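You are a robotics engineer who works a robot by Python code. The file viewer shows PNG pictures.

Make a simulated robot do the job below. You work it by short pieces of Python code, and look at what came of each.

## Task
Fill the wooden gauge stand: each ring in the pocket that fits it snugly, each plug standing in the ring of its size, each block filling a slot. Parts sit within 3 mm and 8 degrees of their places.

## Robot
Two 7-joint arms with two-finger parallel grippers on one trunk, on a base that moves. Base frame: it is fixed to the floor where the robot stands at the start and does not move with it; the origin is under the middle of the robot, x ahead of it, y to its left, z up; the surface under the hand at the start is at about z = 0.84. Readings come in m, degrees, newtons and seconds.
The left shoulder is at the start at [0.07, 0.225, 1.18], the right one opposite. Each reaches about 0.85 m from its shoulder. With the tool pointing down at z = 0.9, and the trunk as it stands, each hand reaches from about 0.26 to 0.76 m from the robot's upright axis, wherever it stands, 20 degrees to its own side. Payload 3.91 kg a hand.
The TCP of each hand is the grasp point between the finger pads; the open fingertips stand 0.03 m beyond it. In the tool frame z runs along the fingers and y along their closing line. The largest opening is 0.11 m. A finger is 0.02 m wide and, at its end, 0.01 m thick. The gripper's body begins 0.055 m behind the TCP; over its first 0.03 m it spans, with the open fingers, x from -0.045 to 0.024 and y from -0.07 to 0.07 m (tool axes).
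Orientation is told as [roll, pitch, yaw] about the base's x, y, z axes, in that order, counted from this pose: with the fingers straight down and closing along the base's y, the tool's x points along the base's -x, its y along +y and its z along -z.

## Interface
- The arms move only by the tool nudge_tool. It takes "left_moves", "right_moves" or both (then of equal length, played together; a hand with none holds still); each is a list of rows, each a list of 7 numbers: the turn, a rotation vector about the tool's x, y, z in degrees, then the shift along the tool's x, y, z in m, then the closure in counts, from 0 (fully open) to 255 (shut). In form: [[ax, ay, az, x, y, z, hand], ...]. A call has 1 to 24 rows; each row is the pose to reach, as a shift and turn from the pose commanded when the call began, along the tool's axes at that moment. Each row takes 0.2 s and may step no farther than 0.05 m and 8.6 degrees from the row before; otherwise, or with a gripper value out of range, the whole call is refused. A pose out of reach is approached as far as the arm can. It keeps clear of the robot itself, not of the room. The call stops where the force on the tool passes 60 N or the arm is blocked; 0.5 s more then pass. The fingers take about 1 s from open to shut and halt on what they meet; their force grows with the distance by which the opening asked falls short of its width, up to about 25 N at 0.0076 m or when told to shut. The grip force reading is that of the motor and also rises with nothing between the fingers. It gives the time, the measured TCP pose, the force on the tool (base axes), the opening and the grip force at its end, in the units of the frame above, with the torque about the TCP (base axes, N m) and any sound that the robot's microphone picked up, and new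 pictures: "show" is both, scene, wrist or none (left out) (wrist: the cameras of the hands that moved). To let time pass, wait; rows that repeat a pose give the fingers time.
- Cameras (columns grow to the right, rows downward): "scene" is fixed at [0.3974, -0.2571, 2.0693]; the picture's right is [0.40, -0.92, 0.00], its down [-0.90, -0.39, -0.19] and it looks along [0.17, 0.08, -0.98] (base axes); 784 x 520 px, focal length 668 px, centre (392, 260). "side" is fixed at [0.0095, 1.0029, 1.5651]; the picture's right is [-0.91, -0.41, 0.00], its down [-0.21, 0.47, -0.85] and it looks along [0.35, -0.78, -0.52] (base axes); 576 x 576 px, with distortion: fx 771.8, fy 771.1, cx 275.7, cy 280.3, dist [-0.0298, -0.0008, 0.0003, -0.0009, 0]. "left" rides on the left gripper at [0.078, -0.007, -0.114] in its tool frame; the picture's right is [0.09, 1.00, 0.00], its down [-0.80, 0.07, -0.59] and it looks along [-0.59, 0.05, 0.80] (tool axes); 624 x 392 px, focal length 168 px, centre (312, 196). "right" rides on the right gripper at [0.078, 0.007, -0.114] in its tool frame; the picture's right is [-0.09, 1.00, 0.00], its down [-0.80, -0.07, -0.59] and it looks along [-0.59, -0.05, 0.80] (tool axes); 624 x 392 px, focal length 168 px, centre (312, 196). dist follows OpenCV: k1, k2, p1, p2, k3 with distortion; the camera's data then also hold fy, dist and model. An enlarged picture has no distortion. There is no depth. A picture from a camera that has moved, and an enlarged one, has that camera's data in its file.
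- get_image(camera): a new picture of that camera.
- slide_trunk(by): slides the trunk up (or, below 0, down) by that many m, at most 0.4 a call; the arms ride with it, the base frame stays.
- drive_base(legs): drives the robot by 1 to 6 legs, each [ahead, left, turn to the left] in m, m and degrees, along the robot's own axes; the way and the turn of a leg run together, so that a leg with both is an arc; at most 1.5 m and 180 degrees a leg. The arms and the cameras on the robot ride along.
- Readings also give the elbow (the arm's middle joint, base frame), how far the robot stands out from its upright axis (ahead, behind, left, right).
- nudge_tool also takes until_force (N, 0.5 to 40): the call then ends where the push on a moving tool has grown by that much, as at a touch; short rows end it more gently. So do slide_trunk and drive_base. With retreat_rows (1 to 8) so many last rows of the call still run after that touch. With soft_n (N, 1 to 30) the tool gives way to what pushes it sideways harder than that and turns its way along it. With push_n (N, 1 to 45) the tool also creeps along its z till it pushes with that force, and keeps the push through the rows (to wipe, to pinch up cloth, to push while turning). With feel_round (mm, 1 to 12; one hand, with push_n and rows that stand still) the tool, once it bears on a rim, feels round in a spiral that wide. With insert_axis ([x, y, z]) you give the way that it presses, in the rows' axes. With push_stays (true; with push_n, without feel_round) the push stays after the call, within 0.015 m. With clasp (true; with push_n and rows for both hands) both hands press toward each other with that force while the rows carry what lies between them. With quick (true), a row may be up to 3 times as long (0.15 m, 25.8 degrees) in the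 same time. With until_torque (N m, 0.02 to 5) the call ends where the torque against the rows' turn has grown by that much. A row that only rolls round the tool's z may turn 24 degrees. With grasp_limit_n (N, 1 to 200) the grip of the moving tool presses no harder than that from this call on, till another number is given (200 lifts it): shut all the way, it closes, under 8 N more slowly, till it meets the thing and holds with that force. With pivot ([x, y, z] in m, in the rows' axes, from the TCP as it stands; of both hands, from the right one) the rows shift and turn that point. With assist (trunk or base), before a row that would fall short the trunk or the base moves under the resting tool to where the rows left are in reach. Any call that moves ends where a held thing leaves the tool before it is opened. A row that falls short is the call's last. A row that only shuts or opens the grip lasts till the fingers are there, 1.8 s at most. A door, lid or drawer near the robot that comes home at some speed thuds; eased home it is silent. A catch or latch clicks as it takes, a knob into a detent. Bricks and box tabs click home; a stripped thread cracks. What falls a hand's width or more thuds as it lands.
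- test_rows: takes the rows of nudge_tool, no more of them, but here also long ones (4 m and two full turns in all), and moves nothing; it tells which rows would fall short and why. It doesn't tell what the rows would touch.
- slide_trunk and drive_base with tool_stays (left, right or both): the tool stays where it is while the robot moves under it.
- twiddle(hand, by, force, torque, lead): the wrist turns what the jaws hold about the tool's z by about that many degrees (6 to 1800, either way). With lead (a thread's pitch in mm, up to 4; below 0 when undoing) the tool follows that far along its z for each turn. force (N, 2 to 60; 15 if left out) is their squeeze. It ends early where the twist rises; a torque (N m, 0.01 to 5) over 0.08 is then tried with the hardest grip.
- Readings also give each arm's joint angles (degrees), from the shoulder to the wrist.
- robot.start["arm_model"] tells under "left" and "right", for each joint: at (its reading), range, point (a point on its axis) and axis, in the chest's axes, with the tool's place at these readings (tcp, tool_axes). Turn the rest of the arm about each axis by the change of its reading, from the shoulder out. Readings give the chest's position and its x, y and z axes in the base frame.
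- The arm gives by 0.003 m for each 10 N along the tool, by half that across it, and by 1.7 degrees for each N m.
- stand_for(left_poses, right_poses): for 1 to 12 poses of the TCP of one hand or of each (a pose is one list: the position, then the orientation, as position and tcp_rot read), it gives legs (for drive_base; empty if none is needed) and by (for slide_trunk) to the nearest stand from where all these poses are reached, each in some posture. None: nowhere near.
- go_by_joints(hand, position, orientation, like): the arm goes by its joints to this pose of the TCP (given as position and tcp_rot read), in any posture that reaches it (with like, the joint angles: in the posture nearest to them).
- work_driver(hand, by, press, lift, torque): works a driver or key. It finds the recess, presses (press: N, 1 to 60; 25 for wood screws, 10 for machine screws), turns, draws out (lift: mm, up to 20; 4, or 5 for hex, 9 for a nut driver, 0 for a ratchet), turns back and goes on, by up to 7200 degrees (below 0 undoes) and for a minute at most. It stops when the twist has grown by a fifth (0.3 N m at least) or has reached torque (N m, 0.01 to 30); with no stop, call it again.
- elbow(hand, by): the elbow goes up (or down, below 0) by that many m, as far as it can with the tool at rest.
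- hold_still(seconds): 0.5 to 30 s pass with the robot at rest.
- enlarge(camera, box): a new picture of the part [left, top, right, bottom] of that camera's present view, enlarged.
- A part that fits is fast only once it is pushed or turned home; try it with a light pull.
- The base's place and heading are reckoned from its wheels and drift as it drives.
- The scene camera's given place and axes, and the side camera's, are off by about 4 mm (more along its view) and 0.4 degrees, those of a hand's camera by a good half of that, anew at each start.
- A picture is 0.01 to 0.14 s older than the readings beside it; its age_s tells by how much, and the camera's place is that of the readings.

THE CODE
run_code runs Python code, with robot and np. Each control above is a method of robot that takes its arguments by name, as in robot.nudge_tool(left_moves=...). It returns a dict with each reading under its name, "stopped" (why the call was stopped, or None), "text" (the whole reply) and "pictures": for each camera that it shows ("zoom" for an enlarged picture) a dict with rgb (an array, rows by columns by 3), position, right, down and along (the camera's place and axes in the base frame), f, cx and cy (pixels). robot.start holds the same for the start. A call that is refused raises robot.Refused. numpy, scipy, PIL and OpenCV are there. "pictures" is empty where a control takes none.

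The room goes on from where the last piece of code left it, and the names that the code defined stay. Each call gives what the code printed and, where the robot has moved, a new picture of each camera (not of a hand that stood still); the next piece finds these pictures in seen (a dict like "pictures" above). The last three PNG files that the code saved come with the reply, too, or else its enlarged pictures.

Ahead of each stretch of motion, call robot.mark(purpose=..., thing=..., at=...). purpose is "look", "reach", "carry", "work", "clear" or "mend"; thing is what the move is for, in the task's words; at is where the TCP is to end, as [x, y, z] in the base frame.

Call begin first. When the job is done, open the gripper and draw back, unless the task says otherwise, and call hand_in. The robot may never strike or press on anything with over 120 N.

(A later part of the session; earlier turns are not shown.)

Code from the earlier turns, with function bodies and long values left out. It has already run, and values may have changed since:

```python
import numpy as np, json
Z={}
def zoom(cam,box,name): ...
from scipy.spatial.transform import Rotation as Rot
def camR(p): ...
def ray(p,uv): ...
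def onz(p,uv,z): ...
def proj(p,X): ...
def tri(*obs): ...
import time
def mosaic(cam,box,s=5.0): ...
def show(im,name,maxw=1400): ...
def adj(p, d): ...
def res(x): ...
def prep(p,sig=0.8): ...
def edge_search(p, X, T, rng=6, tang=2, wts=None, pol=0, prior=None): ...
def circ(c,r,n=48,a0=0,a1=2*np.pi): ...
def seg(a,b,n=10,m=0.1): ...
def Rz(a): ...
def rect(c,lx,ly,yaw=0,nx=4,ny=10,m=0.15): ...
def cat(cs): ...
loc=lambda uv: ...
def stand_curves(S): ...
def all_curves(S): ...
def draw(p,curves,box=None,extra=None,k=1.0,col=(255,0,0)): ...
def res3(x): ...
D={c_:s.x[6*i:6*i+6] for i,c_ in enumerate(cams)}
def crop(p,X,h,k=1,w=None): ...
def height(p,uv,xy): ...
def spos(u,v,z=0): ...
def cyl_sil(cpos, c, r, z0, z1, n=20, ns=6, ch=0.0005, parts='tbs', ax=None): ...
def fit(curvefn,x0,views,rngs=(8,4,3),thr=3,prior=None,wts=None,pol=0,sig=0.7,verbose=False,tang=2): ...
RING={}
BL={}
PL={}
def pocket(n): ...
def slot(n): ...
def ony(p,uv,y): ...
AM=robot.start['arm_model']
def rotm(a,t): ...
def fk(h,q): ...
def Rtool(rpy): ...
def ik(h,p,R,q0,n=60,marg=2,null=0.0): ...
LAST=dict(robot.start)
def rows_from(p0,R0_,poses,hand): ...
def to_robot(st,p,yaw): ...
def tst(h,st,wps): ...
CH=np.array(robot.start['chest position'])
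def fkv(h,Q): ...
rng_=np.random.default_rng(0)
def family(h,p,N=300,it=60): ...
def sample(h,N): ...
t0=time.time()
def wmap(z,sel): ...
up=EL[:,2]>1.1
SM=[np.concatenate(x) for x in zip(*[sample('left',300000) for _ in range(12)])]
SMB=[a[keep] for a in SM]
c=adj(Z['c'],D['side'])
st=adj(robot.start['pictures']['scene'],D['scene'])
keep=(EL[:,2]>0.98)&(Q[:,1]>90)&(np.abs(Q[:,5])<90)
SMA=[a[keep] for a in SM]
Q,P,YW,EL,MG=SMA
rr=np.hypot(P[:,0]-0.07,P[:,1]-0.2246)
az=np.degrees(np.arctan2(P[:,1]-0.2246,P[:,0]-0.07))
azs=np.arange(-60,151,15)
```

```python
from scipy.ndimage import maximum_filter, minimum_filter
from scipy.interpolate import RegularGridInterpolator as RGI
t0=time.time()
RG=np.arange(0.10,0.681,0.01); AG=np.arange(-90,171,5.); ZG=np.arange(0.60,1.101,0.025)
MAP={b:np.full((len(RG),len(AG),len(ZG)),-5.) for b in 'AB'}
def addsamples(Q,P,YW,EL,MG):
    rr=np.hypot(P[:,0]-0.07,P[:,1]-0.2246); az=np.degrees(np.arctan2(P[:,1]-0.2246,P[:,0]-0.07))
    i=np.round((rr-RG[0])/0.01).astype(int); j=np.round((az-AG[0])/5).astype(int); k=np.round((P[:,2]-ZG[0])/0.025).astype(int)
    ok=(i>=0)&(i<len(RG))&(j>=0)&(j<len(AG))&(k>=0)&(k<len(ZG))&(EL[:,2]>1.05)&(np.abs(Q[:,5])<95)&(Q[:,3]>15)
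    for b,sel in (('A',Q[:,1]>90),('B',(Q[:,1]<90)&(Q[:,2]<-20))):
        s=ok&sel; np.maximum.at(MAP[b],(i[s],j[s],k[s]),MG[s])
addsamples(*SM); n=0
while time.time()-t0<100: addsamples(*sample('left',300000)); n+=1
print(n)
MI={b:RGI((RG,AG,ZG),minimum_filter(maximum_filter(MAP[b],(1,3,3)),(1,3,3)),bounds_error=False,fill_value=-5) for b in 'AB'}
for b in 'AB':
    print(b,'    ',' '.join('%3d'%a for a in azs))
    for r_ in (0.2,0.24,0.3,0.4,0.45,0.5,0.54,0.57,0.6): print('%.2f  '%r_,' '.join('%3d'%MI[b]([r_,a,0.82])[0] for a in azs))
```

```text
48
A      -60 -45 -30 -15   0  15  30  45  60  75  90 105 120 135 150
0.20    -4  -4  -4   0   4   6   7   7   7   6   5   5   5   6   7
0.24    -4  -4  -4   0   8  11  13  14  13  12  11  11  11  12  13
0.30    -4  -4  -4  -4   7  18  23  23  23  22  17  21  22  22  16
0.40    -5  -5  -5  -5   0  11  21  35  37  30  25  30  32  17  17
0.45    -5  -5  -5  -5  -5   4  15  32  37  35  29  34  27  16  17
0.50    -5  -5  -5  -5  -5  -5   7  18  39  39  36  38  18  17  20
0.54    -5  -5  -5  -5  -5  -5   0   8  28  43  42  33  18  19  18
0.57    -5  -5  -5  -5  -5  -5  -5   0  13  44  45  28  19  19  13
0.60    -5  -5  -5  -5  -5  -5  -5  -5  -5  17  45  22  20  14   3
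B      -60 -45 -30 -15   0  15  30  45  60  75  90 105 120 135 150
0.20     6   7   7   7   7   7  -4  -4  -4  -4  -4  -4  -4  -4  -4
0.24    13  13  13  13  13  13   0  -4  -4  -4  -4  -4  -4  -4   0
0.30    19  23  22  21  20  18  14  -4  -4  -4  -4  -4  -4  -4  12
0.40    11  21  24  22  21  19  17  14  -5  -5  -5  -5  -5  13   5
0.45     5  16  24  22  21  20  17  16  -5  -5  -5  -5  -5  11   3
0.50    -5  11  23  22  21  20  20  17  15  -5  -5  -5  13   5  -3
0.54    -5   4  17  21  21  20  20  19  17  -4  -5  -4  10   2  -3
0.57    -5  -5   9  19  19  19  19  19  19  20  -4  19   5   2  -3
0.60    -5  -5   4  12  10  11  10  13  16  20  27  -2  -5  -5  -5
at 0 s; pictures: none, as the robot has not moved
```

```python
JOBS={}
for n in RING: JOBS['r%d'%n]=(np.r_[RING[n]['c'],0.883],pocket(n)+[0,0,0.032])
for n in PL: JOBS['p%d'%n]=(np.r_[PL[n]['c'],0.905],pocket(n)+[0,0,0.058])
for n in BL: JOBS['b%d'%n]=(np.r_[BL[n]['c'],0.888],slot(n)+[0,0,0.04])
G=np.array(np.meshgrid(np.arange(-0.15,0.281,0.02),np.arange(-0.5,0.25,0.02),np.arange(-45,91,5.),[0,0.05,0.1,0.15],indexing='ij')).reshape(4,-1).T
edge=lambda y:0.2555-0.125*(y+0.0394)
th=np.radians(G[:,2]); okG=np.ones(len(G),bool)
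for cx_,cy_ in [(-0.04,0.1),(-0.04,-0.1),(-0.25,0.1),(-0.25,-0.1)]:
    X_=G[:,0]+cx_*np.cos(th)-cy_*np.sin(th); Y_=G[:,1]+cx_*np.sin(th)+cy_*np.cos(th); okG&=X_<edge(Y_)-0.07
okG&=(np.hypot(G[:,0]-0.39,G[:,1]+0.77)>0.38)&(np.hypot(G[:,0]-0.24,G[:,1]-0.40)>0.38)
G=G[okG]; print(len(G))
def polar(G,h,p):
    th=np.radians(G[:,2]); dx,dy=p[0]-G[:,0],p[1]-G[:,1]
    x=dx*np.cos(th)+dy*np.sin(th); y=(-dx*np.sin(th)+dy*np.cos(th))*(1 if h=='left' else -1)
    return np.hypot(x-0.068,y-0.225),np.degrees(np.arctan2(y-0.225,x-0.068)),p[2]-G[:,3],x,y
def marg(G,h,b,p,lift=0.04):
    r,a,z,x,y=polar(G,h,p)
    m=np.minimum(MI[b](np.c_[r,a,z]),MI[b](np.c_[r,a,z+lift]))
    m[(x<0.27)&(y<0.33)]=-5; m[r>0.595]=-5
    return m
SC={}
for h in('left','right'):
    for b in 'AB':
        SC[h,b]={k:np.minimum(marg(G,h,b,v[0]),marg(G,h,b,v[1])) for k,v in JOBS.items()}
        print(h,b,{k:int(v.max()) for k,v in SC[h,b].items()})
import itertools
def cover(keys_,opts,thr):
    F=np.stack([np.max([SC[o][k] for o in opts],0) for k in keys_],1); B=(F>=thr); code=B@(1<<np.arange(len(keys_)))
    u=[c for c in np.unique(code) if c]; mx=[c for c in u if not any((c&d)==c and d!=c for d in u)]
    for c in sorted(mx,key=lambda c:-bin(c).count('1'))[:8]:
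        sel=[(c>>i)&1==1 for i in range(len(keys_))]; idx=np.where(code==c)[0]; j=idx[F[idx][:,sel].min(1).argmax()]
        print('  ',[k for k,s in zip(keys_,sel) if s],G[j],round(F[j][sel].min()),len(idx))
for grp in 'rpb':
    ks=[k for k in JOBS if k[0]==grp]
    for opts in ([('left','B')],[('right','A')],[('right','B')],[('left','B'),('right','A')]):
        print(grp,opts); cover(ks,opts,8)
```

```text
59448
left A {'r17': 21, 'r12': 14, 'r10': 14, 'r20': 6, 'r24': 7, 'r28': 6, 'r14': -4, 'p14': 36, 'p24': 39, 'p10': 39, 'p17': 31, 'p12': 35, 'p20': 22, 'p28': 31, 'b60': 33, 'b50': 26, 'b20': 33, 'b75': 19, 'b40': 24, 'b30': 21}
left B {'r17': 4, 'r12': 24, 'r10': 25, 'r20': 25, 'r24': 18, 'r28': 23, 'r14': -4, 'p14': 24, 'p24': 22, 'p10': 22, 'p17': 23, 'p12': 22, 'p20': 23, 'p28': 22, 'b60': 16, 'b50': 24, 'b20': 23, 'b75': 19, 'b40': -4, 'b30': 18}
right A {'r17': 30, 'r12': 20, 'r10': 15, 'r20': 14, 'r24': 20, 'r28': 9, 'r14': 17, 'p14': 35, 'p24': 38, 'p10': 37, 'p17': 38, 'p12': 37, 'p20': 22, 'p28': 29, 'b60': 23, 'b50': 24, 'b20': 29, 'b75': 14, 'b40': 18, 'b30': 18}
right B {'r17': 24, 'r12': 25, 'r10': 25, 'r20': 25, 'r24': 25, 'r28': 25, 'r14': 25, 'p14': 24, 'p24': 23, 'p10': 22, 'p17': 24, 'p12': 22, 'p20': 24, 'p28': 23, 'b60': 24, 'b50': 24, 'b20': 24, 'b75': 24, 'b40': 24, 'b30': 24}
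r [('left', 'B')]
   ['r12', 'r10', 'r28'] [  0.17  -0.36 -45.     0.15] 9 2
   ['r10', 'r20', 'r28'] [  0.15  -0.3  -45.     0.15] 10 4
   ['r12', 'r24', 'r28'] [  0.17  -0.42 -45.     0.15] 10 1
r [('right', 'A')]
   ['r12', 'r10', 'r20'] [ 0.05 -0.18 90.    0.  ] 9 2
   ['r17', 'r12', 'r24'] [-0.05 -0.3  90.    0.1 ] 14 111
   ['r17', 'r24', 'r14'] [ 0.07 -0.4  90.    0.05] 10 4
   ['r24', 'r28'] [ 0.09 -0.28 90.    0.  ] 10 6
r [('right', 'B')]
   ['r17', 'r12', 'r10', 'r24', 'r28'] [ 0.11 -0.34 90.    0.15] 8 1
   ['r12', 'r10', 'r20', 'r24', 'r28'] [ 0.09 -0.3  85.    0.15] 8 1
   ['r17', 'r12', 'r20', 'r24'] [ 0.03 -0.3  85.    0.15] 10 1
   ['r24', 'r28', 'r14'] [ 0.11 -0.38 80.    0.15] 15 37
   ['r17', 'r14'] [ 0.05 -0.3  40.    0.15] 24 461
r [('left', 'B'), ('right', 'A')]
   ['r12', 'r10', 'r20'] [ 0.05 -0.18 90.    0.  ] 9 2
   ['r17', 'r12', 'r24'] [-0.05 -0.3  90.    0.1 ] 14 111
   ['r12', 'r10', 'r28'] [  0.17  -0.36 -45.     0.15] 9 2
   ['r10', 'r20', 'r28'] [  0.15  -0.3  -45.     0.15] 10 4
   ['r12', 'r24', 'r28'] [  0.17  -0.42 -45.     0.15] 10 1
   ['r17', 'r24', 'r14'] [ 0.07 -0.4  90.    0.05] 10 4
p [('left', 'B')]
   ['p14', 'p24', 'p10', 'p17', 'p12', 'p20', 'p28'] [ 0.15 -0.44 20.    0.15] 19 162
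p [('right', 'A')]
   ['p14', 'p24', 'p10', 'p17', 'p12', 'p20', 'p28'] [-0.09 -0.06 90.    0.15] 15 115
p [('right', 'B')]
   ['p14', 'p24', 'p10', 'p17', 'p12', 'p20', 'p28'] [-0.05  0.08 15.    0.15] 8 1
p [('left', 'B'), ('right', 'A')]
   ['p14', 'p24', 'p10', 'p17', 'p12', 'p20', 'p28'] [ 0.15 -0.44 20.    0.15] 19 277
b [('left', 'B')]
   ['b60', 'b20'] [ 0.21 -0.42 25.    0.15] 16 11
   ['b50', 'b20'] [ -0.01  -0.32 -45.     0.15] 12 16
   ['b75', 'b30'] [  0.15  -0.3  -45.     0.15] 15 28
b [('right', 'A')]
   ['b60', 'b20'] [-0.07 -0.26 90.    0.05] 9 3
   ['b50', 'b20'] [-0.07 -0.12 90.    0.05] 20 234
   ['b20', 'b75'] [ 0.05 -0.18 90.    0.  ] 10 7
   ['b60', 'b40'] [ 0.03 -0.42 90.    0.  ] 13 38
   ['b60', 'b30'] [ 0.05 -0.36 90.    0.  ] 12 19
   ['b75', 'b30'] [ 0.07 -0.26 90.    0.  ] 10 3
b [('right', 'B')]
   ['b60', 'b50', 'b20', 'b75', 'b30'] [ 0.09 -0.26 75.    0.15] 18 36
   ['b60', 'b50', 'b20', 'b40', 'b30'] [ 0.03 -0.26 70.    0.15] 13 6
   ['b60', 'b20', 'b75', 'b40', 'b30'] [ 0.11 -0.32 75.    0.15] 17 27
b [('left', 'B'), ('right', 'A')]
   ['b60', 'b20'] [ 0.21 -0.42 25.    0.15] 16 14
   ['b50', 'b20'] [-0.07 -0.12 90.    0.05] 20 250
   ['b20', 'b75'] [ 0.05 -0.18 90.    0.  ] 10 7
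   ['b60', 'b40'] [ 0.03 -0.42 90.    0.  ] 13 38
   ['b60', 'b30'] [ 0.05 -0.36 90.    0.  ] 12 19
   ['b75', 'b30'] [  0.15  -0.3  -45.     0.15] 15 31
at 0 s; pictures: none, as the robot has not moved
```

```python
import re
def tst_r(h,wps,other=None):
    poses=[(np.array(p),Rtool([0,0,y])) for p,y in wps]
    rows=rows_from(np.array(LAST[h+'_position']),Rtool(LAST[h+'_tcp_rot']),poses,0)
    try: return robot.test_rows(**{h+'_moves':rows})['text']
    except robot.Refused as e: return 'REFUSED '+str(e)
def pol(h,r,a,z,dy=90):
    s=1 if h=='left' else -1
    return ([0.07+r*np.cos(np.radians(a)),s*(0.225+r*np.sin(np.radians(a))),z],s*(a-dy))
for h in('left','right'):
  for z in (0.73,0.8,0.9):
    for r_ in (0.42,0.5,0.56):
        if h=='left': A=[0,15,30,45,60,75,90,105,120,90,60,30,0,-15,-30,-40]
        else: A=[30,45,60,75,90,105,120,135,105,90,75,60,45,30,15,0,-15,-30]
        w=[pol(h,0.4,A[0],z)]+[pol(h,r_,a,z) for a in A]
        t=tst_r(h,w); m=re.search(r'short: row ([\d, ]+) \((.*?;.*?);',t)
        print(h,z,r_,([A[int(i)-2] for i in m.group(1).split(',')],m.group(2)) if m else t[:150])
```

```text
left 0.73 0.42 every row is in reach
left 0.73 0.5 every row is in reach
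left 0.73 0.56 ([-30, -40], "row 16: the arm would meet the robot's body; short by 0.018 m and 2.0 degrees")
left 0.8 0.42 every row is in reach
left 0.8 0.5 every row is in reach
left 0.8 0.56 ([-40], "row 17: the arm would meet the robot's body; short by 0.017 m and 2.0 degrees")
left 0.9 0.42 ([45, 60, 75, 90, 105, 120, 90, 60, 30], 'row 5: joint 3, 5 at its end (1 is at the shoulder); short by 0.035 m and 5.0 degrees')
left 0.9 0.5 ([60, 75, 90, 105, 120, 90, 60, 30], 'row 6: joint 3, 5 at its end (1 is at the shoulder); short by 0.074 m and 9.0 degrees')
left 0.9 0.56 ([75, 90, 105, 120, 90, 60], 'row 7: joint 3, 5 at its end (1 is at the shoulder); short by 0.101 m and 10.0 degrees')
right 0.73 0.42 ([30, 30, 15, 0, -15, -30], 'row 2: joint 1 at its end (1 is at the shoulder); short by 0.017 m and 0.0 degrees')
right 0.73 0.5 ([30, 45, 60, 45, 30, 15, 0, -15, -30], 'row 2: joint 1 at its end (1 is at the shoulder); short by 0.097 m and 0.0 degrees')
right 0.73 0.56 ([30, 45, 60, 75], 'row 2: joint 1 at its end (1 is at the shoulder); short by 0.156 m and 0.0 degrees')
right 0.8 0.42 ([0, -15, -30], 'row 17: joint 1, 2 at its end (1 is at the shoulder); short by 0.036 m and 5.0 degrees')
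right 0.8 0.5 ([135], 'row 9: joint 2, 3 at its end (1 is at the shoulder); short by 0.018 m and 2.0 degrees')
right 0.8 0.56 ([30, 45], 'row 2: joint 1, 2 at its end (1 is at the shoulder); short by 0.036 m and 0.0 degrees')
right 0.9 0.42 ([135, -15, -30], 'row 9: joint 2, 3 at its end (1 is at the shoulder); short by 0.004 m and 0.0 degrees')
right 0.9 0.5 ([135, 0, -15, -30], 'row 9: joint 2, 3 at its end (1 is at the shoulder); short by 0.007 m and 1.0 degrees')
right 0.9 0.56 ([15, 0, -15, -30], 'row 16: joint 1, 2 at its end (1 is at the shoulder); short by 0.026 m and 3.0 degrees')
at 0 s; pictures: scene, side
```

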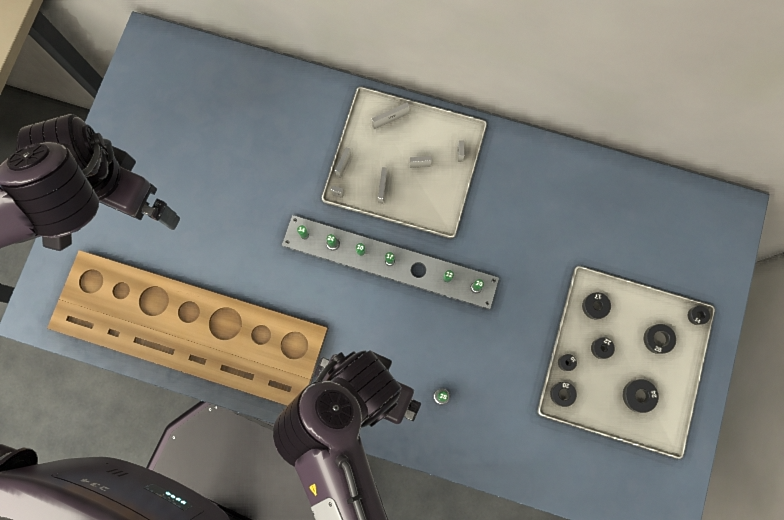

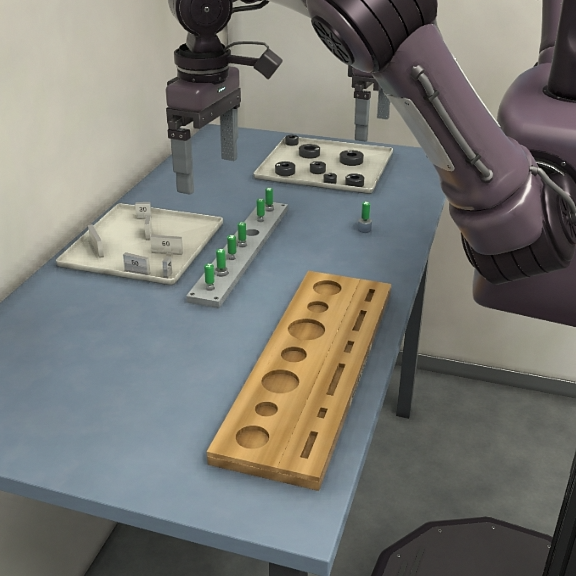

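```python
G=np.array(np.meshgrid(np.arange(-0.2,0.201,0.01),np.arange(-0.55,0.1,0.01),np.arange(55,106,5.),[-0.025,0,0.05,0.1],indexing='ij')).reshape(4,-1).T
th=np.radians(G[:,2]); okG=np.ones(len(G),bool)
for cx_,cy_ in [(-0.04,0.1),(-0.04,-0.1),(-0.25,0.1),(-0.25,-0.1)]:
    X_=G[:,0]+cx_*np.cos(th)-cy_*np.sin(th); Y_=G[:,1]+cx_*np.sin(th)+cy_*np.cos(th); okG&=X_<edge(Y_)-0.07
okG&=(np.hypot(G[:,0]-0.39,G[:,1]+0.77)>0.38)
G=G[okG]; print(len(G))
def marg(G,h,b,p,lift=0.04):
    r,a,z,x,y=polar(G,h,p)
    m=np.minimum(MI[b](np.c_[r,a,z]),MI[b](np.c_[r,a,z+lift]))
    m[(x<0.27)&(y<0.33)]=-5; m[(r>0.595)|((r>0.585)&(a<70))|(a>130)]=-5
    return m
SC={('right','A'):{k:np.minimum(marg(G,'right','A',v[0]),marg(G,'right','A',v[1])) for k,v in JOBS.items()}}
sc=SC['right','A']
for k in JOBS:
    j=sc[k].argmax(); print(k,round(sc[k][j]),G[j],[np.round([polar(G[j:j+1],'right',p)[i][0] for i in(0,1)],2) for p in JOBS[k]])
for grp in 'rpb':
    for thr in (4,8): print(grp,thr); cover([k for k in JOBS if k[0]==grp],[('right','A')],thr)
```

```text
92380
r17 31 [-0.09 -0.34 80.    0.1 ] [array([  0.58, 102.54]), array([ 0.35, 35.58])]
r12 21 [-0.07 -0.19 75.    0.  ] [array([  0.59, 115.95]), array([ 0.38, 18.25])]
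r10 17 [-0.08  -0.1   75.    -0.025] [array([  0.59, 121.43]), array([ 0.41, 14.63])]
r20 12 [-0.04  -0.02  70.    -0.025] [array([  0.59, 127.96]), array([0.39, 3.78])]
r24 21 [-0.08 -0.22 70.    0.  ] [array([  0.59, 116.51]), array([ 0.37, 17.17])]
r28 8 [-0.01  -0.35  90.    -0.025] [array([  0.59, 129.7 ]), array([ 0.51, 17.28])]
r14 18 [ 0.05  -0.36  80.    -0.025] [array([  0.59, 119.71]), array([0.35, 7.71])]
p14 33 [ -0.04  -0.46 105.     0.1 ] [array([ 0.55, 66.33]), array([ 0.41, 49.44])]
p24 35 [ -0.15  -0.4  105.     0.1 ] [array([ 0.59, 82.31]), array([ 0.48, 59.13])]
p10 35 [ -0.13  -0.23 105.     0.1 ] [array([  0.53, 104.71]), array([ 0.47, 52.86])]
p17 35 [ -0.13  -0.53 105.     0.1 ] [array([ 0.59, 80.17]), array([ 0.47, 58.69])]
p12 34 [ -0.12  -0.32 100.     0.1 ] [array([  0.53, 105.79]), array([ 0.45, 49.08])]
p20 23 [-0.08  0.02 75.    0.05] [array([  0.59, 111.67]), array([ 0.36, 18.63])]
p28 31 [-0.2   0.05 65.    0.1 ] [array([  0.53, 107.66]), array([ 0.38, 35.85])]
b60 31 [ -0.01  -0.45 105.     0.1 ] [array([ 0.59, 81.27]), array([ 0.36, 35.14])]
b50 31 [ -0.04  -0.15 105.     0.1 ] [array([  0.58, 102.65]), array([ 0.35, 34.65])]
b20 34 [ -0.1   -0.22 105.     0.1 ] [array([ 0.59, 97.23]), array([ 0.39, 43.85])]
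b75 21 [  0.08  -0.28 105.     0.05] [array([ 0.59, 94.38]), array([ 0.32, 17.63])]
b40 24 [  0.08  -0.54 105.     0.05] [array([ 0.59, 76.68]), array([ 0.35, 21.87])]
b30 24 [  0.07  -0.38 105.     0.05] [array([ 0.59, 99.11]), array([ 0.34, 20.74])]
r 4
   ['r17', 'r12', 'r10'] [-0.04 -0.29 90.    0.  ] 6 24
   ['r17', 'r12', 'r24'] [-0.07 -0.25 75.    0.  ] 13 942
   ['r17', 'r12', 'r28'] [-0.01  -0.35  90.    -0.025] 8 23
   ['r17', 'r12', 'r14'] [ 0.06  -0.4   90.    -0.025] 7 23
   ['r17', 'r24', 'r14'] [ 0.01  -0.48  90.    -0.025] 9 149
   ['r10', 'r20'] [-0.05 -0.08 75.    0.  ] 9 162
r 8
   ['r17', 'r12', 'r24'] [-0.07 -0.25 75.    0.  ] 13 243
   ['r17', 'r24', 'r14'] [ 0.01  -0.48  90.    -0.025] 9 7
   ['r12', 'r10'] [-0.05  -0.19  80.    -0.025] 9 19
   ['r10', 'r20'] [-0.05 -0.08 75.    0.  ] 9 5
p 4
   ['p14', 'p24', 'p10', 'p17', 'p12', 'p20', 'p28'] [-0.14 -0.14 90.    0.1 ] 12 1780
p 8
   ['p14', 'p24', 'p10', 'p17', 'p12', 'p20', 'p28'] [-0.14 -0.14 90.    0.1 ] 12 424
b 4
   ['b60', 'b20', 'b75', 'b30'] [  0.1    -0.35  100.     -0.025] 4 1
   ['b50', 'b20', 'b75', 'b30'] [  0.08  -0.28 105.     0.05] 7 9
   ['b60', 'b50', 'b20'] [  0.    -0.35 105.     0.  ] 7 59
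   ['b60', 'b40', 'b30'] [  0.09   -0.5   105.     -0.025] 14 449
b 8
   ['b50', 'b20', 'b75'] [  0.08   -0.28  105.     -0.025] 12 47
   ['b60', 'b20', 'b30'] [  0.07  -0.38 105.     0.  ] 8 3
   ['b50', 'b20', 'b30'] [  0.06   -0.31  105.     -0.025] 9 7
   ['b60', 'b75', 'b30'] [  0.11   -0.38  100.     -0.025] 10 4
   ['b20', 'b75', 'b30'] [  0.08  -0.3  100.     0.  ] 10 13
   ['b60', 'b40', 'b30'] [  0.09   -0.5   105.     -0.025] 14 124
at 0 s; pictures: none, as the robot has not moved
```

```python
def marg(G,h,b,p,lift=0.04):
    r,a,z,x,y=polar(G,h,p)
    m=np.minimum(MI[b](np.c_[r,a,z]),MI[b](np.c_[r,a,z+lift]))
    m=np.minimum(m,(np.where(a<70,0.595,0.615)-r)*500); m=np.minimum(m,(140-a)*1.0)
    m[(x<0.27)&(y<0.33)]=-5
    return m
PK={k:marg(G,'right','A',v[0]) for k,v in JOBS.items()}; PC={k:marg(G,'right','A',v[1]) for k,v in JOBS.items()}
rk=[k for k in JOBS if k[0]=='r']; pk=[k for k in JOBS if k[0]=='p']; bk=[k for k in JOBS if k[0]=='b']
def best(picks,places,sel):
    m=np.min([PK[k][sel] for k in picks]+[PC[k][sel] for k in places],0); j=m.argmax(); return m[j],G[sel][j]
for dz in (0,0.05):
    sel=np.where((G[:,3]==dz))[0]; out=[]; cache={}
    def B(a,b):
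        key=(tuple(sorted(a)),tuple(sorted(b)))
        if key not in cache: cache[key]=best(a,b,sel)
        return cache[key]
    for c1,c2 in itertools.permutations(rk,2):
        rest=[k for k in rk if k not in(c1,c2)]
        for bits in range(32):
            s1=[k for i,k in enumerate(rest) if bits>>i&1]; s2=[k for k in rest if k not in s1]
            a=B(s1+[c1],s1); b=B(s2+[c2],s2+[c1]); c=B(pk,pk+[c2])
            out.append((min(a[0],b[0]),a[0]+b[0]+c[0],s1,c1,s2,c2,a,b,c))
    out.sort(key=lambda t:(-min(t[0],t[8][0]+2),-t[1]))
    for o in out[:5]: print(dz,o[2:6],[(round(m),g) for m,g in o[6:]])
    out=[]
    for c1 in bk:
        rest=[k for k in bk if k!=c1]
        for bits in range(32):
            s1=[k for i,k in enumerate(rest) if bits>>i&1]; s2=[k for k in rest if k not in s1]
            a=B(s1+[c1],s1); b=B(s2,s2+[c1]); out.append((min(a[0],b[0]),a[0]+b[0],s1,c1,s2,a,b))
    out.sort(key=lambda t:(-t[0],-t[1]))
    for o in out[:5]: print(dz,o[2:5],[(round(m),g) for m,g in o[5:]])
```

```text
0 (['r17', 'r24', 'r14'], 'r28', ['r12', 'r10'], 'r20') [(9, array([ 0.02, -0.42, 85.  ,  0.  ])), (8, array([-0.03, -0.17, 80.  ,  0.  ])), (10, array([-0.15, -0.08, 75.  ,  0.  ]))]
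0 (['r17', 'r14'], 'r28', ['r12', 'r10', 'r24'], 'r20') [(15, array([ 0.02, -0.44, 85.  ,  0.  ])), (5, array([-0.06, -0.26, 85.  ,  0.  ])), (10, array([-0.15, -0.08, 75.  ,  0.  ]))]
0 (['r17', 'r12', 'r14'], 'r28', ['r10', 'r24'], 'r20') [(7, array([ 0.06, -0.44, 95.  ,  0.  ])), (5, array([-0.06, -0.26, 85.  ,  0.  ])), (10, array([-0.15, -0.08, 75.  ,  0.  ]))]
0 (['r24', 'r14'], 'r28', ['r17', 'r12', 'r10'], 'r20') [(9, array([ 0.02, -0.42, 85.  ,  0.  ])), (5, array([-0.05, -0.25, 85.  ,  0.  ])), (10, array([-0.15, -0.08, 75.  ,  0.  ]))]
0 (['r17', 'r24', 'r14'], 'r28', ['r10', 'r20'], 'r12') [(9, array([ 0.02, -0.42, 85.  ,  0.  ])), (5, array([-0.05, -0.2 , 85.  ,  0.  ])), (11, array([-0.15, -0.09, 75.  ,  0.  ]))]
0 (['b50', 'b20', 'b75'], 'b30', ['b60', 'b40']) [(11, array([  0.07,  -0.23, 100.  ,   0.  ])), (15, array([  0.07,  -0.49, 105.  ,   0.  ]))]
0 (['b50', 'b20', 'b75'], 'b60', ['b40', 'b30']) [(11, array([  0.07,  -0.23, 100.  ,   0.  ])), (14, array([  0.1 ,  -0.49, 105.  ,   0.  ]))]
0 (['b60', 'b40', 'b30'], 'b20', ['b50', 'b75']) [(14, array([  0.1 ,  -0.49, 105.  ,   0.  ])), (11, array([  0.07,  -0.23, 100.  ,   0.  ]))]
0 (['b50', 'b20', 'b75'], 'b40', ['b60', 'b30']) [(11, array([  0.07,  -0.23, 100.  ,   0.  ])), (14, array([  0.1 ,  -0.49, 105.  ,   0.  ]))]
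0 (['b60', 'b40', 'b30'], 'b50', ['b20', 'b75']) [(12, array([  0.1 ,  -0.48, 105.  ,   0.  ])), (11, array([  0.07,  -0.23, 100.  ,   0.  ]))]
0.05 (['r17', 'r24', 'r14'], 'r28', ['r12', 'r10'], 'r20') [(8, array([ 0.02, -0.44, 90.  ,  0.05])), (7, array([-0.03, -0.17, 80.  ,  0.05])), (10, array([-0.14, -0.06, 75.  ,  0.05]))]
0.05 (['r24', 'r14'], 'r28', ['r17', 'r12', 'r10'], 'r20') [(8, array([ 0.02, -0.44, 90.  ,  0.05])), (4, array([-0.05, -0.27, 90.  ,  0.05])), (10, array([-0.14, -0.06, 75.  ,  0.05]))]
0.05 (['r17', 'r14'], 'r28', ['r12', 'r10', 'r24'], 'r20') [(13, array([ 0.04, -0.41, 85.  ,  0.05])), (3, array([ 0.  , -0.18, 80.  ,  0.05])), (10, array([-0.14, -0.06, 75.  ,  0.05]))]
0.05 (['r17', 'r12', 'r14'], 'r28', ['r10', 'r24'], 'r20') [(5, array([ 0.07, -0.37, 90.  ,  0.05])), (3, array([ 0.  , -0.18, 80.  ,  0.05])), (10, array([-0.14, -0.06, 75.  ,  0.05]))]
0.05 (['r14'], 'r28', ['r17', 'r12', 'r10', 'r24'], 'r20') [(13, array([ 0.04, -0.41, 85.  ,  0.05])), (3, array([-0.05, -0.24, 85.  ,  0.05])), (10, array([-0.14, -0.06, 75.  ,  0.05]))]
0.05 (['b50', 'b20', 'b75'], 'b30', ['b60', 'b40']) [(10, array([  0.07,  -0.2 , 100.  ,   0.05])), (13, array([  0.06,  -0.47, 105.  ,   0.05]))]
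0.05 (['b50', 'b20', 'b75'], 'b60', ['b40', 'b30']) [(10, array([  0.07,  -0.2 , 100.  ,   0.05])), (12, array([  0.08,  -0.46, 105.  ,   0.05]))]
0.05 (['b60', 'b40', 'b30'], 'b50', ['b20', 'b75']) [(12, array([  0.08,  -0.46, 105.  ,   0.05])), (10, array([  0.07,  -0.2 , 100.  ,   0.05]))]
0.05 (['b60', 'b40', 'b30'], 'b20', ['b50', 'b75']) [(12, array([  0.08,  -0.46, 105.  ,   0.05])), (10, array([  0.07,  -0.2 , 100.  ,   0.05]))]
0.05 (['b50', 'b20', 'b75'], 'b40', ['b60', 'b30']) [(10, array([  0.07,  -0.2 , 100.  ,   0.05])), (12, array([  0.08,  -0.46, 105.  ,   0.05]))]
at 0 s; pictures: none, as the robot has not moved
```

```python
def tool_pose(r,h='right'): return np.array(r[h+'_position']),Rtool(r[h+'_tcp_rot'])
def finger_curves(p,R,gap):
    cs=[]
    for sg in(1,-1):
        for X,T in rect((0,sg*(gap/2+0.005),0.03),0.02,0.01,0,8,5,0.0): cs.append((X@R.T+p,T@R.T))
        for sx in(1,-1):
            X,T=seg((sx*0.01,sg*gap/2,0.03),(sx*0.01,sg*gap/2,-0.03),13,0); cs.append((X@R.T+p,T@R.T))
    return cs
pr,Rr=tool_pose(LAST,'right'); pl,Rl=tool_pose(LAST,'left')
ms=adj(mosaic('side',[335,80,400,150],6),D['side'])
a=draw(ms,finger_curves(pr,Rr,0.11),[0,0,390,420],k=2)
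ml=adj(mosaic('side',[160,115,250,200],6),D['side'])
b=draw(ml,finger_curves(pl,Rl,0.11),[0,0,540,510],k=840/510)
show(np.hstack([a[:838],b[:838]]),'a',1700)
mr=adj(mosaic('right',[200,140,430,235],6),D['right'])
show(draw(mr,finger_curves(pr,Rr,0.11),[0,0,1380,570]),'b')
```

```text
at 0 s; pictures: a.png, b.png
```

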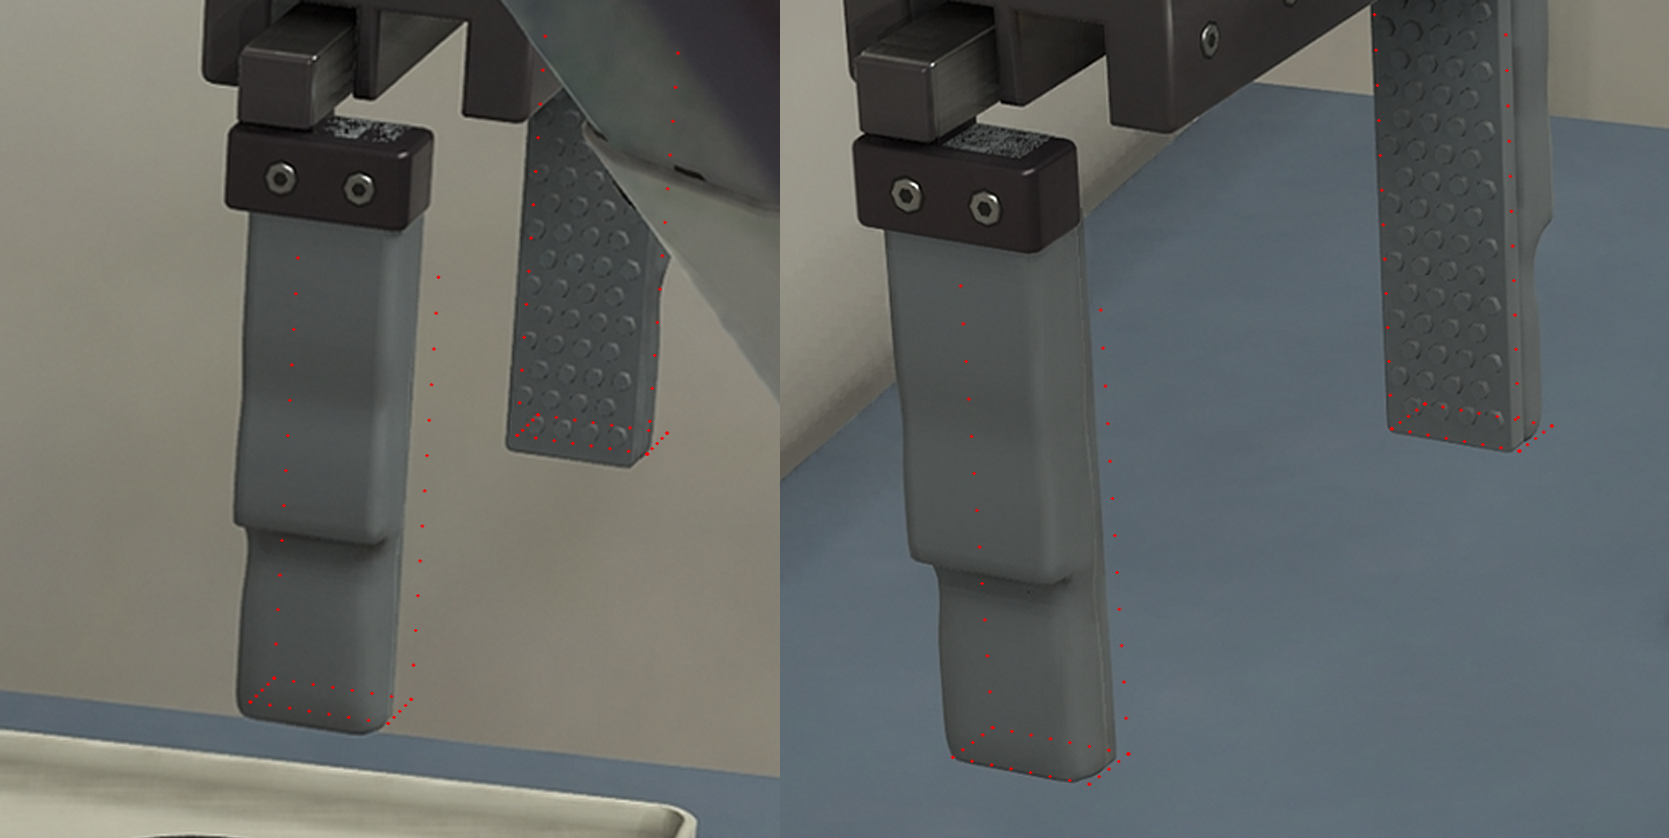

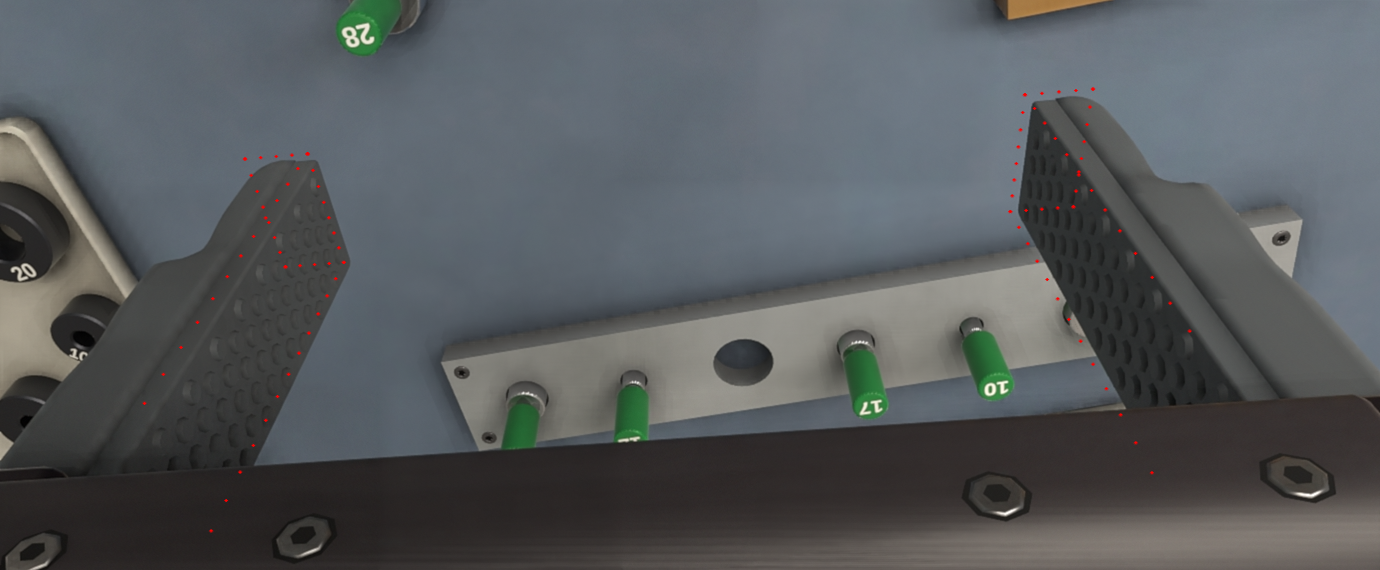

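```python
def pad_edges(p,R,gap,hw,which=None):
    cs=[]
    for sg in(-1,1):
        y=sg*gap/2
        cs+= [seg((hw,y,0.03),(-hw,y,0.03),14,0.12),seg((-hw,y,0.03),(-hw,y,-0.008),24,0.06),seg((hw,y,0.03),(hw,y,-0.03),24,0.06)]
    X,T=cat(cs); return X@R.T+p,T@R.T
# move the model (tool frame shift) rather than the camera
def fn(x,p_): return pad_edges(pr+Rr@x[:3],Rr@Rot.from_rotvec(x[4:7]).as_matrix(),0.11,x[3])
x,info=fit(fn,[-0.001,0.001,0,0.0098,0,0,0],[mr],(7,4,2),thr=1.0,prior=lambda x:x[4:7]/0.0015)
print(x[:4]*1000,np.degrees(x[4:]),info,fit.sd*1000)
im=draw(mr,[fn(x,mr)],[100,120,400,490],k=2.4); im2=draw(mr,[fn(x,mr)],[980,70,1280,440],k=2.4)
show(np.hstack([im,im2]),'a',1500)
xfing=x.copy()
def fn2(x,p_):
    hw=xfing[3]; y=-0.055
    X,T=cat([seg((hw,y,0.03),(-hw,y,0.03),14,0.12),seg((-hw,y,0.03),(-hw,y,-0.008),24,0.06)])
    return (X@Rr.T+pr+x[0]*p_['right']+x[1]*p_['down']),T@Rr.T
x2,info=fit(fn2,[-0.002,0.002],[ms],(6,4,2)); print('side: right,down',x2*1000,info)
dW=Rr@xfing[:3]; print('hand cam: true TCP in W minus reading',dW*1000,'-> side right,down',dW@ms['right']*1000,dW@ms['down']*1000)
```

```text
[-0.714   1.2816  0.0309  9.5832] [0.0834 0.011  0.0497] [(124, 120, 0.2)] [0.0185 0.0308 0.0566 0.0191 0.5652 0.9474 0.7582]
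side: right,down [-2.2472  2.2271] [(38, 38, 0.04)]
hand cam: true TCP in W minus reading [ 0.714   1.2816 -0.0309] -> side right,down -1.1778218907950253 0.48132829536143557
at 0 s; pictures: a.png
```

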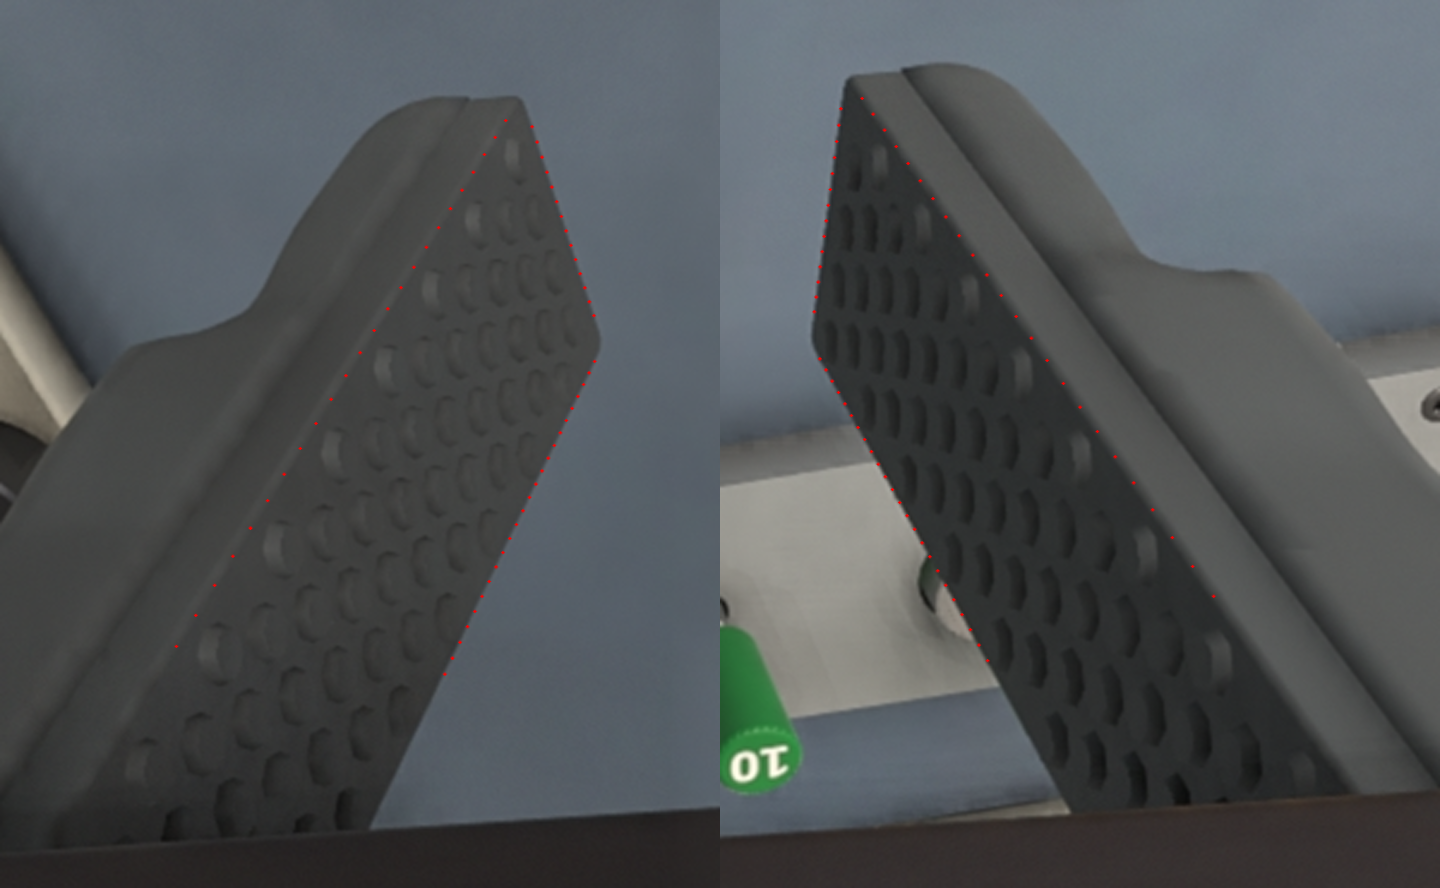

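```python
def shoulder(st): return np.array(st[:2])+(Rz(np.radians(st[2]))@[0.068,-0.225,0])[:2]
def arc_xy(sh,a,b,u,w=1.0):
    a=np.array(a[:2])-sh;b=np.array(b[:2])-sh; ra,rb=np.linalg.norm(a),np.linalg.norm(b)
    ta=np.arctan2(a[1],a[0]); dt=(np.arctan2(b[1],b[0])-ta+np.pi)%(2*np.pi)-np.pi
    u=np.asarray(u)[:,None]; t=ta+dt*u
    return sh+w*(ra+(rb-ra)*u)*np.c_[np.cos(t),np.sin(t)]+(1-w)*(a+(b-a)*u)
def tjob(st,a,b,zc,ya=96.5,yb=96.5,w=0.6,back=True):
    sh=shoulder(st); home=np.array(st[:2])+(Rz(np.radians(st[2]))@[0.38,-0.228,0])[:2]
    u=np.array([0.25,0.5,0.75,1]); W=[([*p,1.13+(zc-1.13)*uu],st[2]+(ya-st[2])*uu) for p,uu in zip(arc_xy(sh,home,a,u),u)]; L=['in']*4
    W+=[(a,ya),([*a[:2],zc],ya)]; L+=['pick','lift']
    if b is not None:
        u=np.linspace(0,1,7)[1:]; mid=[([*p,zc],ya+(yb-ya)*uu) for p,uu in zip(arc_xy(sh,a,b,u,w),u)]
        W+=mid+[(b,yb)]; L+=['m%d'%i for i in range(6)]+['place']
        if back: W+=mid[::-1]+[(a,ya)]; L+=['b%d'%i for i in range(6)]+['pick2']
    t=tst('right',st,W)['text']; m=re.search(r'short: row ([\d, ]+) \((.*?;.*?)[;)]',t)
    return ([L[int(i)-1] for i in m.group(1).split(',')],m.group(2)) if m else t[:60]
ST=[(0.02,-0.42,85,0),(-0.03,-0.17,80,0),(-0.13,-0.10,78,0),(0.07,-0.23,100,0),(0.07,-0.49,103,0)]
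for k in('r17','r24','r14'): print(k,tjob(ST[0],*JOBS[k],0.965))
print('r28',tjob(ST[0],JOBS['r28'][0],None,0.965),tjob(ST[1],JOBS['r28'][1],None,0.965))
for k in('r12','r10'): print(k,tjob(ST[1],*JOBS[k],0.965))
print('r20',tjob(ST[1],JOBS['r20'][0],None,0.965),tjob(ST[2],JOBS['r20'][1],None,0.965))
for k in pk: print(k,tjob(ST[2],*JOBS[k],0.985))
def byaw(n):
    y=np.degrees(BL[n]['yaw'])+90; return (y-96.5+90)%180-90+96.5
for n in(50,20,75,30): print(n,round(byaw(n)),tjob(ST[3],JOBS['b%d'%n][0],JOBS['b%d'%n][1] if n!=30 else None,0.98,byaw(n)))
for n in(30,60,40): print(n,round(byaw(n)),tjob(ST[4],*JOBS['b%d'%n],0.98,byaw(n)))
```

```text
r17 (['in', 'pick', 'm1', 'm2', 'm3', 'm4', 'm5', 'place', 'b0', 'b1', 'b2', 'b3', 'b4'], 'row 4: joint 2, 5 at its end (1 is at the shoulder); short by 0.03 m and 1.0 degrees')
r24 (['in', 'in', 'pick', 'lift', 'm0', 'm1', 'b5', 'pick2'], 'row 3: joint 2, 5 at its end (1 is at the shoulder); short by 0.042 m and 1.0 degrees')
r14 every row is in reach
r28 (['in', 'pick', 'lift'], 'row 4: joint 2, 5 at its end (1 is at the shoulder); short by 0.137 m and 1.0 degrees') every row is in reach
r12 every row is in reach
r10 (['in', 'pick', 'lift', 'm0', 'm1', 'b5', 'pick2'], 'row 4: joint 2, 5 at its end (1 is at the shoulder); short by 0.197 m and 3.0 degrees')
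r20 (['in', 'pick', 'lift'], 'row 4: joint 2, 5 at its end (1 is at the shoulder); short by 0.262 m and 4.0 degrees') every row is in reach
p14 every row is in reach
p24 every row is in reach
p10 every row is in reach
p17 every row is in reach
p12 every row is in reach
p20 every row is in reach
p28 (['in', 'pick', 'lift', 'm0', 'm1', 'b4', 'b5', 'pick2'], 'row 4: joint 2, 5 at its end (1 is at the shoulder); short by 0.195 m and 5.0 degrees')
50 180 every row is in reach
20 97 every row is in reach
75 139 every row is in reach
30 25 every row is in reach
30 25 every row is in reach
60 17 every row is in reach
40 117 every row is in reach
at 0 s; pictures: scene, side
```

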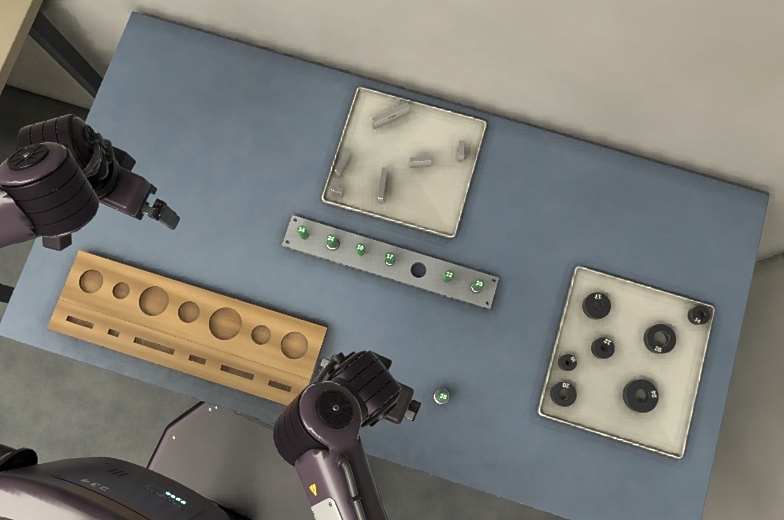

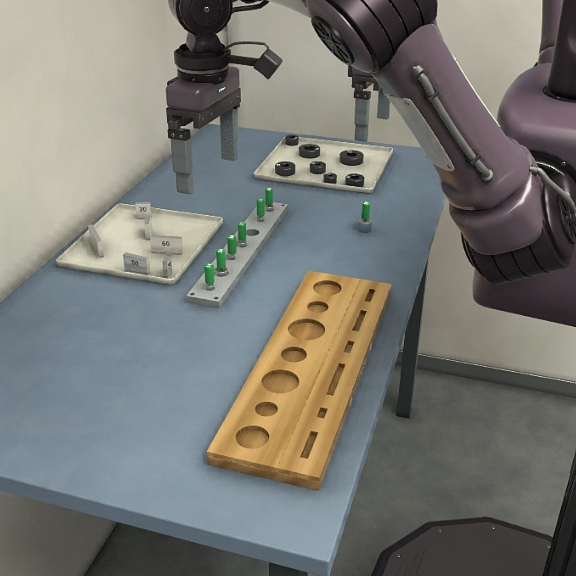

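```python
def arc_xy(sh,a,b,u,w=1.0,pw=1.0):
    a=np.array(a[:2])-sh;b=np.array(b[:2])-sh; ra,rb=np.linalg.norm(a),np.linalg.norm(b)
    ta=np.arctan2(a[1],a[0]); dt=(np.arctan2(b[1],b[0])-ta+np.pi)%(2*np.pi)-np.pi
    u=np.asarray(u)[:,None]; t=ta+dt*u
    r=ra+(rb-ra)*(u**pw if ra>rb else 1-(1-u)**pw)
    return sh+w*r*np.c_[np.cos(t),np.sin(t)]+(1-w)*(a+(b-a)*u)
def tjob(st,a,b,zc,ya=96.5,yb=96.5,w=1.0,pw=1.0,back=True):
    sh=shoulder(st); home=np.array(st[:2])+(Rz(np.radians(st[2]))@[0.38,-0.228,0])[:2]
    u=np.array([0.2,0.4,0.55,0.7,0.85,1]); W=[([*p,max(zc,1.13+st[3]+(zc-1.13-st[3])*uu*2)],st[2]+(ya-st[2])*uu) for p,uu in zip(arc_xy(sh,home,a,u,1,pw),u)]; L=['in']*6
    W+=[(a,ya),([*a[:2],zc],ya)]; L+=['pick','lift']
    if b is not None:
        u=np.linspace(0,1,7)[1:]; mid=[([*p,zc],ya+(yb-ya)*uu) for p,uu in zip(arc_xy(sh,a,b,u,w,pw),u)]
        W+=mid+[(b,yb)]; L+=['m%d'%i for i in range(6)]+['place']
        if back: W+=mid[::-1]+[(a,ya)]; L+=['b%d'%i for i in range(6)]+['pick2']
    t=tst('right',st,W)['text']; m=re.search(r'short: row ([\d, ]+) \((.*?;.*?)[;)]',t)
    return (' '.join(L[int(i)-1] for i in m.group(1).split(',')),m.group(2).replace(' at its end (1 is at the shoulder)','')) if m else ('ok' if 'every' in t else t[:80])
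for dz in(0,0.04):
  for pw in(1,1.6):
    print('dz',dz,'pw',pw); T_=[(*s[:3],dz) for s in ST]
    for k in('r17','r24','r14'): print(k,tjob(T_[0],*JOBS[k],0.96,pw=pw))
    print('r28',tjob(T_[0],JOBS['r28'][0],None,0.96,pw=pw),tjob(T_[1],JOBS['r28'][1],None,0.96,pw=pw))
    for k in('r12','r10'): print(k,tjob(T_[1],*JOBS[k],0.96,pw=pw))
    print('r20',tjob(T_[1],JOBS['r20'][0],None,0.96,pw=pw),tjob(T_[2],JOBS['r20'][1],None,0.96,pw=pw))
    print('p28',tjob(T_[2],*JOBS['p28'],0.97,pw=pw))
```

```text
dz 0 pw 1
r17 ok
r24 ('in in pick lift m0 m1 b5 pick2', 'row 5: joint 2, 5; short by 0.099 m and 1.0 degrees')
r14 ok
r28 ok ok
r12 ok
r10 ok
r20 ok ok
p28 ('in in pick lift m0 m1 b5 pick2', 'row 5: joint 2, 5; short by 0.045 m and 1.0 degrees')
dz 0 pw 1.6
r17 ok
r24 ('in in pick lift m0 m1 b5 pick2', 'row 5: joint 2, 5; short by 0.089 m and 2.0 degrees')
r14 ok
r28 ok ok
r12 ok
r10 ok
r20 ok ok
p28 ('in in pick lift m0 m1 b5 pick2', 'row 5: joint 2, 5; short by 0.036 m and 1.0 degrees')
dz 0.04 pw 1
r17 ok
r24 ok
r14 ok
r28 ok ok
r12 ok
r10 ok
r20 ok ok
p28 ('in in pick lift m0 m1', 'row 5: joint 2, 5; short by 0.035 m and 1.0 degrees')
dz 0.04 pw 1.6
r17 ok
r24 ok
r14 ok
r28 ok ok
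r12 ok
r10 ok
r20 ok ok
p28 ('in in pick lift m0 m1', 'row 5: joint 2, 5; short by 0.025 m and 1.0 degrees')
at 0 s; pictures: scene, side
```

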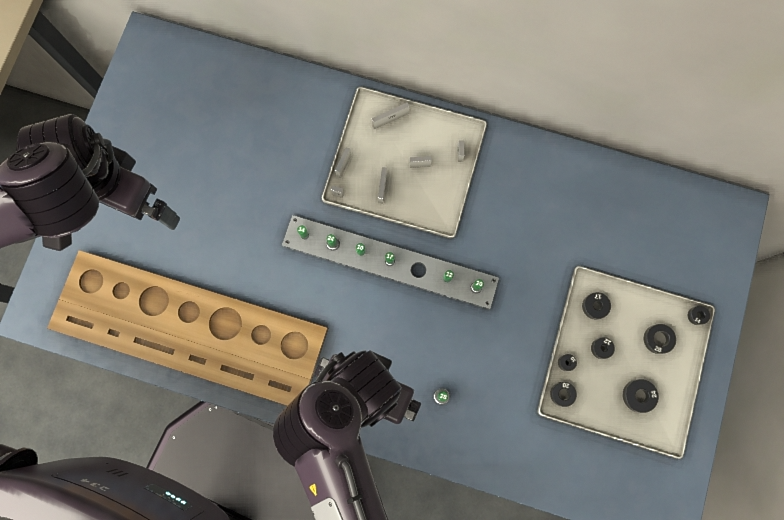

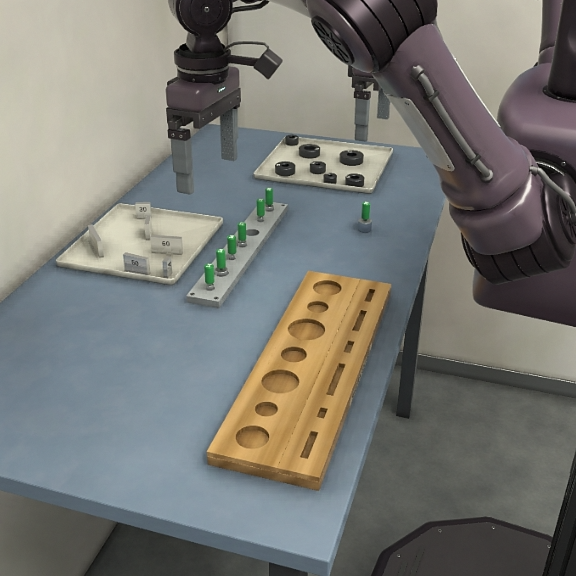

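```python
def polr(r,a,z,yaw=10): return ([0.068+r*np.cos(np.radians(a)),-(0.225+r*np.sin(np.radians(a))),z],yaw)
def firstfail(W):
    t=tst_r('right',W); m=re.search(r'short: row (\d+)',t); return int(m.group(1))-1 if m else None
rs=(0.27,0.3,0.33,0.37,0.42,0.46,0.5,0.54,0.57,0.59,0.61)
print('      ',rs)
for z in (0.80,0.84,0.88,0.92,0.96):
    out=[]
    for r_ in rs:
        lead=[polr(0.38,20,0.97),polr(0.42,45,z),polr((0.42+r_)/2,60,z)]
        A=list(range(65,-31,-5)); f=firstfail(lead+[polr(r_,a,z) for a in A]); lo=A[f-4] if f and f>3 else ('x' if f is not None else -30)
        A=list(range(65,151,5)); f=firstfail(lead+[polr(r_,a,z) for a in A]); hi=A[f-4] if f and f>3 else ('x' if f is not None else 150)
        out.append('%s..%s'%(lo,hi))
    print(z,out)
```

```text
(0.27, 0.3, 0.33, 0.37, 0.42, 0.46, 0.5, 0.54, 0.57, 0.59, 0.61)
0.8 ['-30..150', '-30..150', '-30..150', '-30..150', '5..150', '15..150', '20..150', '40..130', '55..150', 'x..x', 'x..x']
0.84 ['-25..150', '-30..150', '-30..150', '-30..130', '0..130', '5..130', '15..130', '20..135', '35..135', '50..135', '65..120']
0.88 ['-15..150', '-20..150', '-15..145', '-10..135', '-5..130', '0..130', '10..130', '15..135', '25..135', '30..135', '45..110']
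0.92 ['-20..80', '-20..85', '-20..85', '-15..90', '-5..130', '0..130', '5..130', '15..130', '20..135', '25..140', '35..145']
0.96 ['-15..80', '-20..80', '-20..85', '-15..90', '-10..95', '-5..130', '5..130', '10..130', '20..135', '25..140', '35..145']
at 0 s; pictures: scene, side
```

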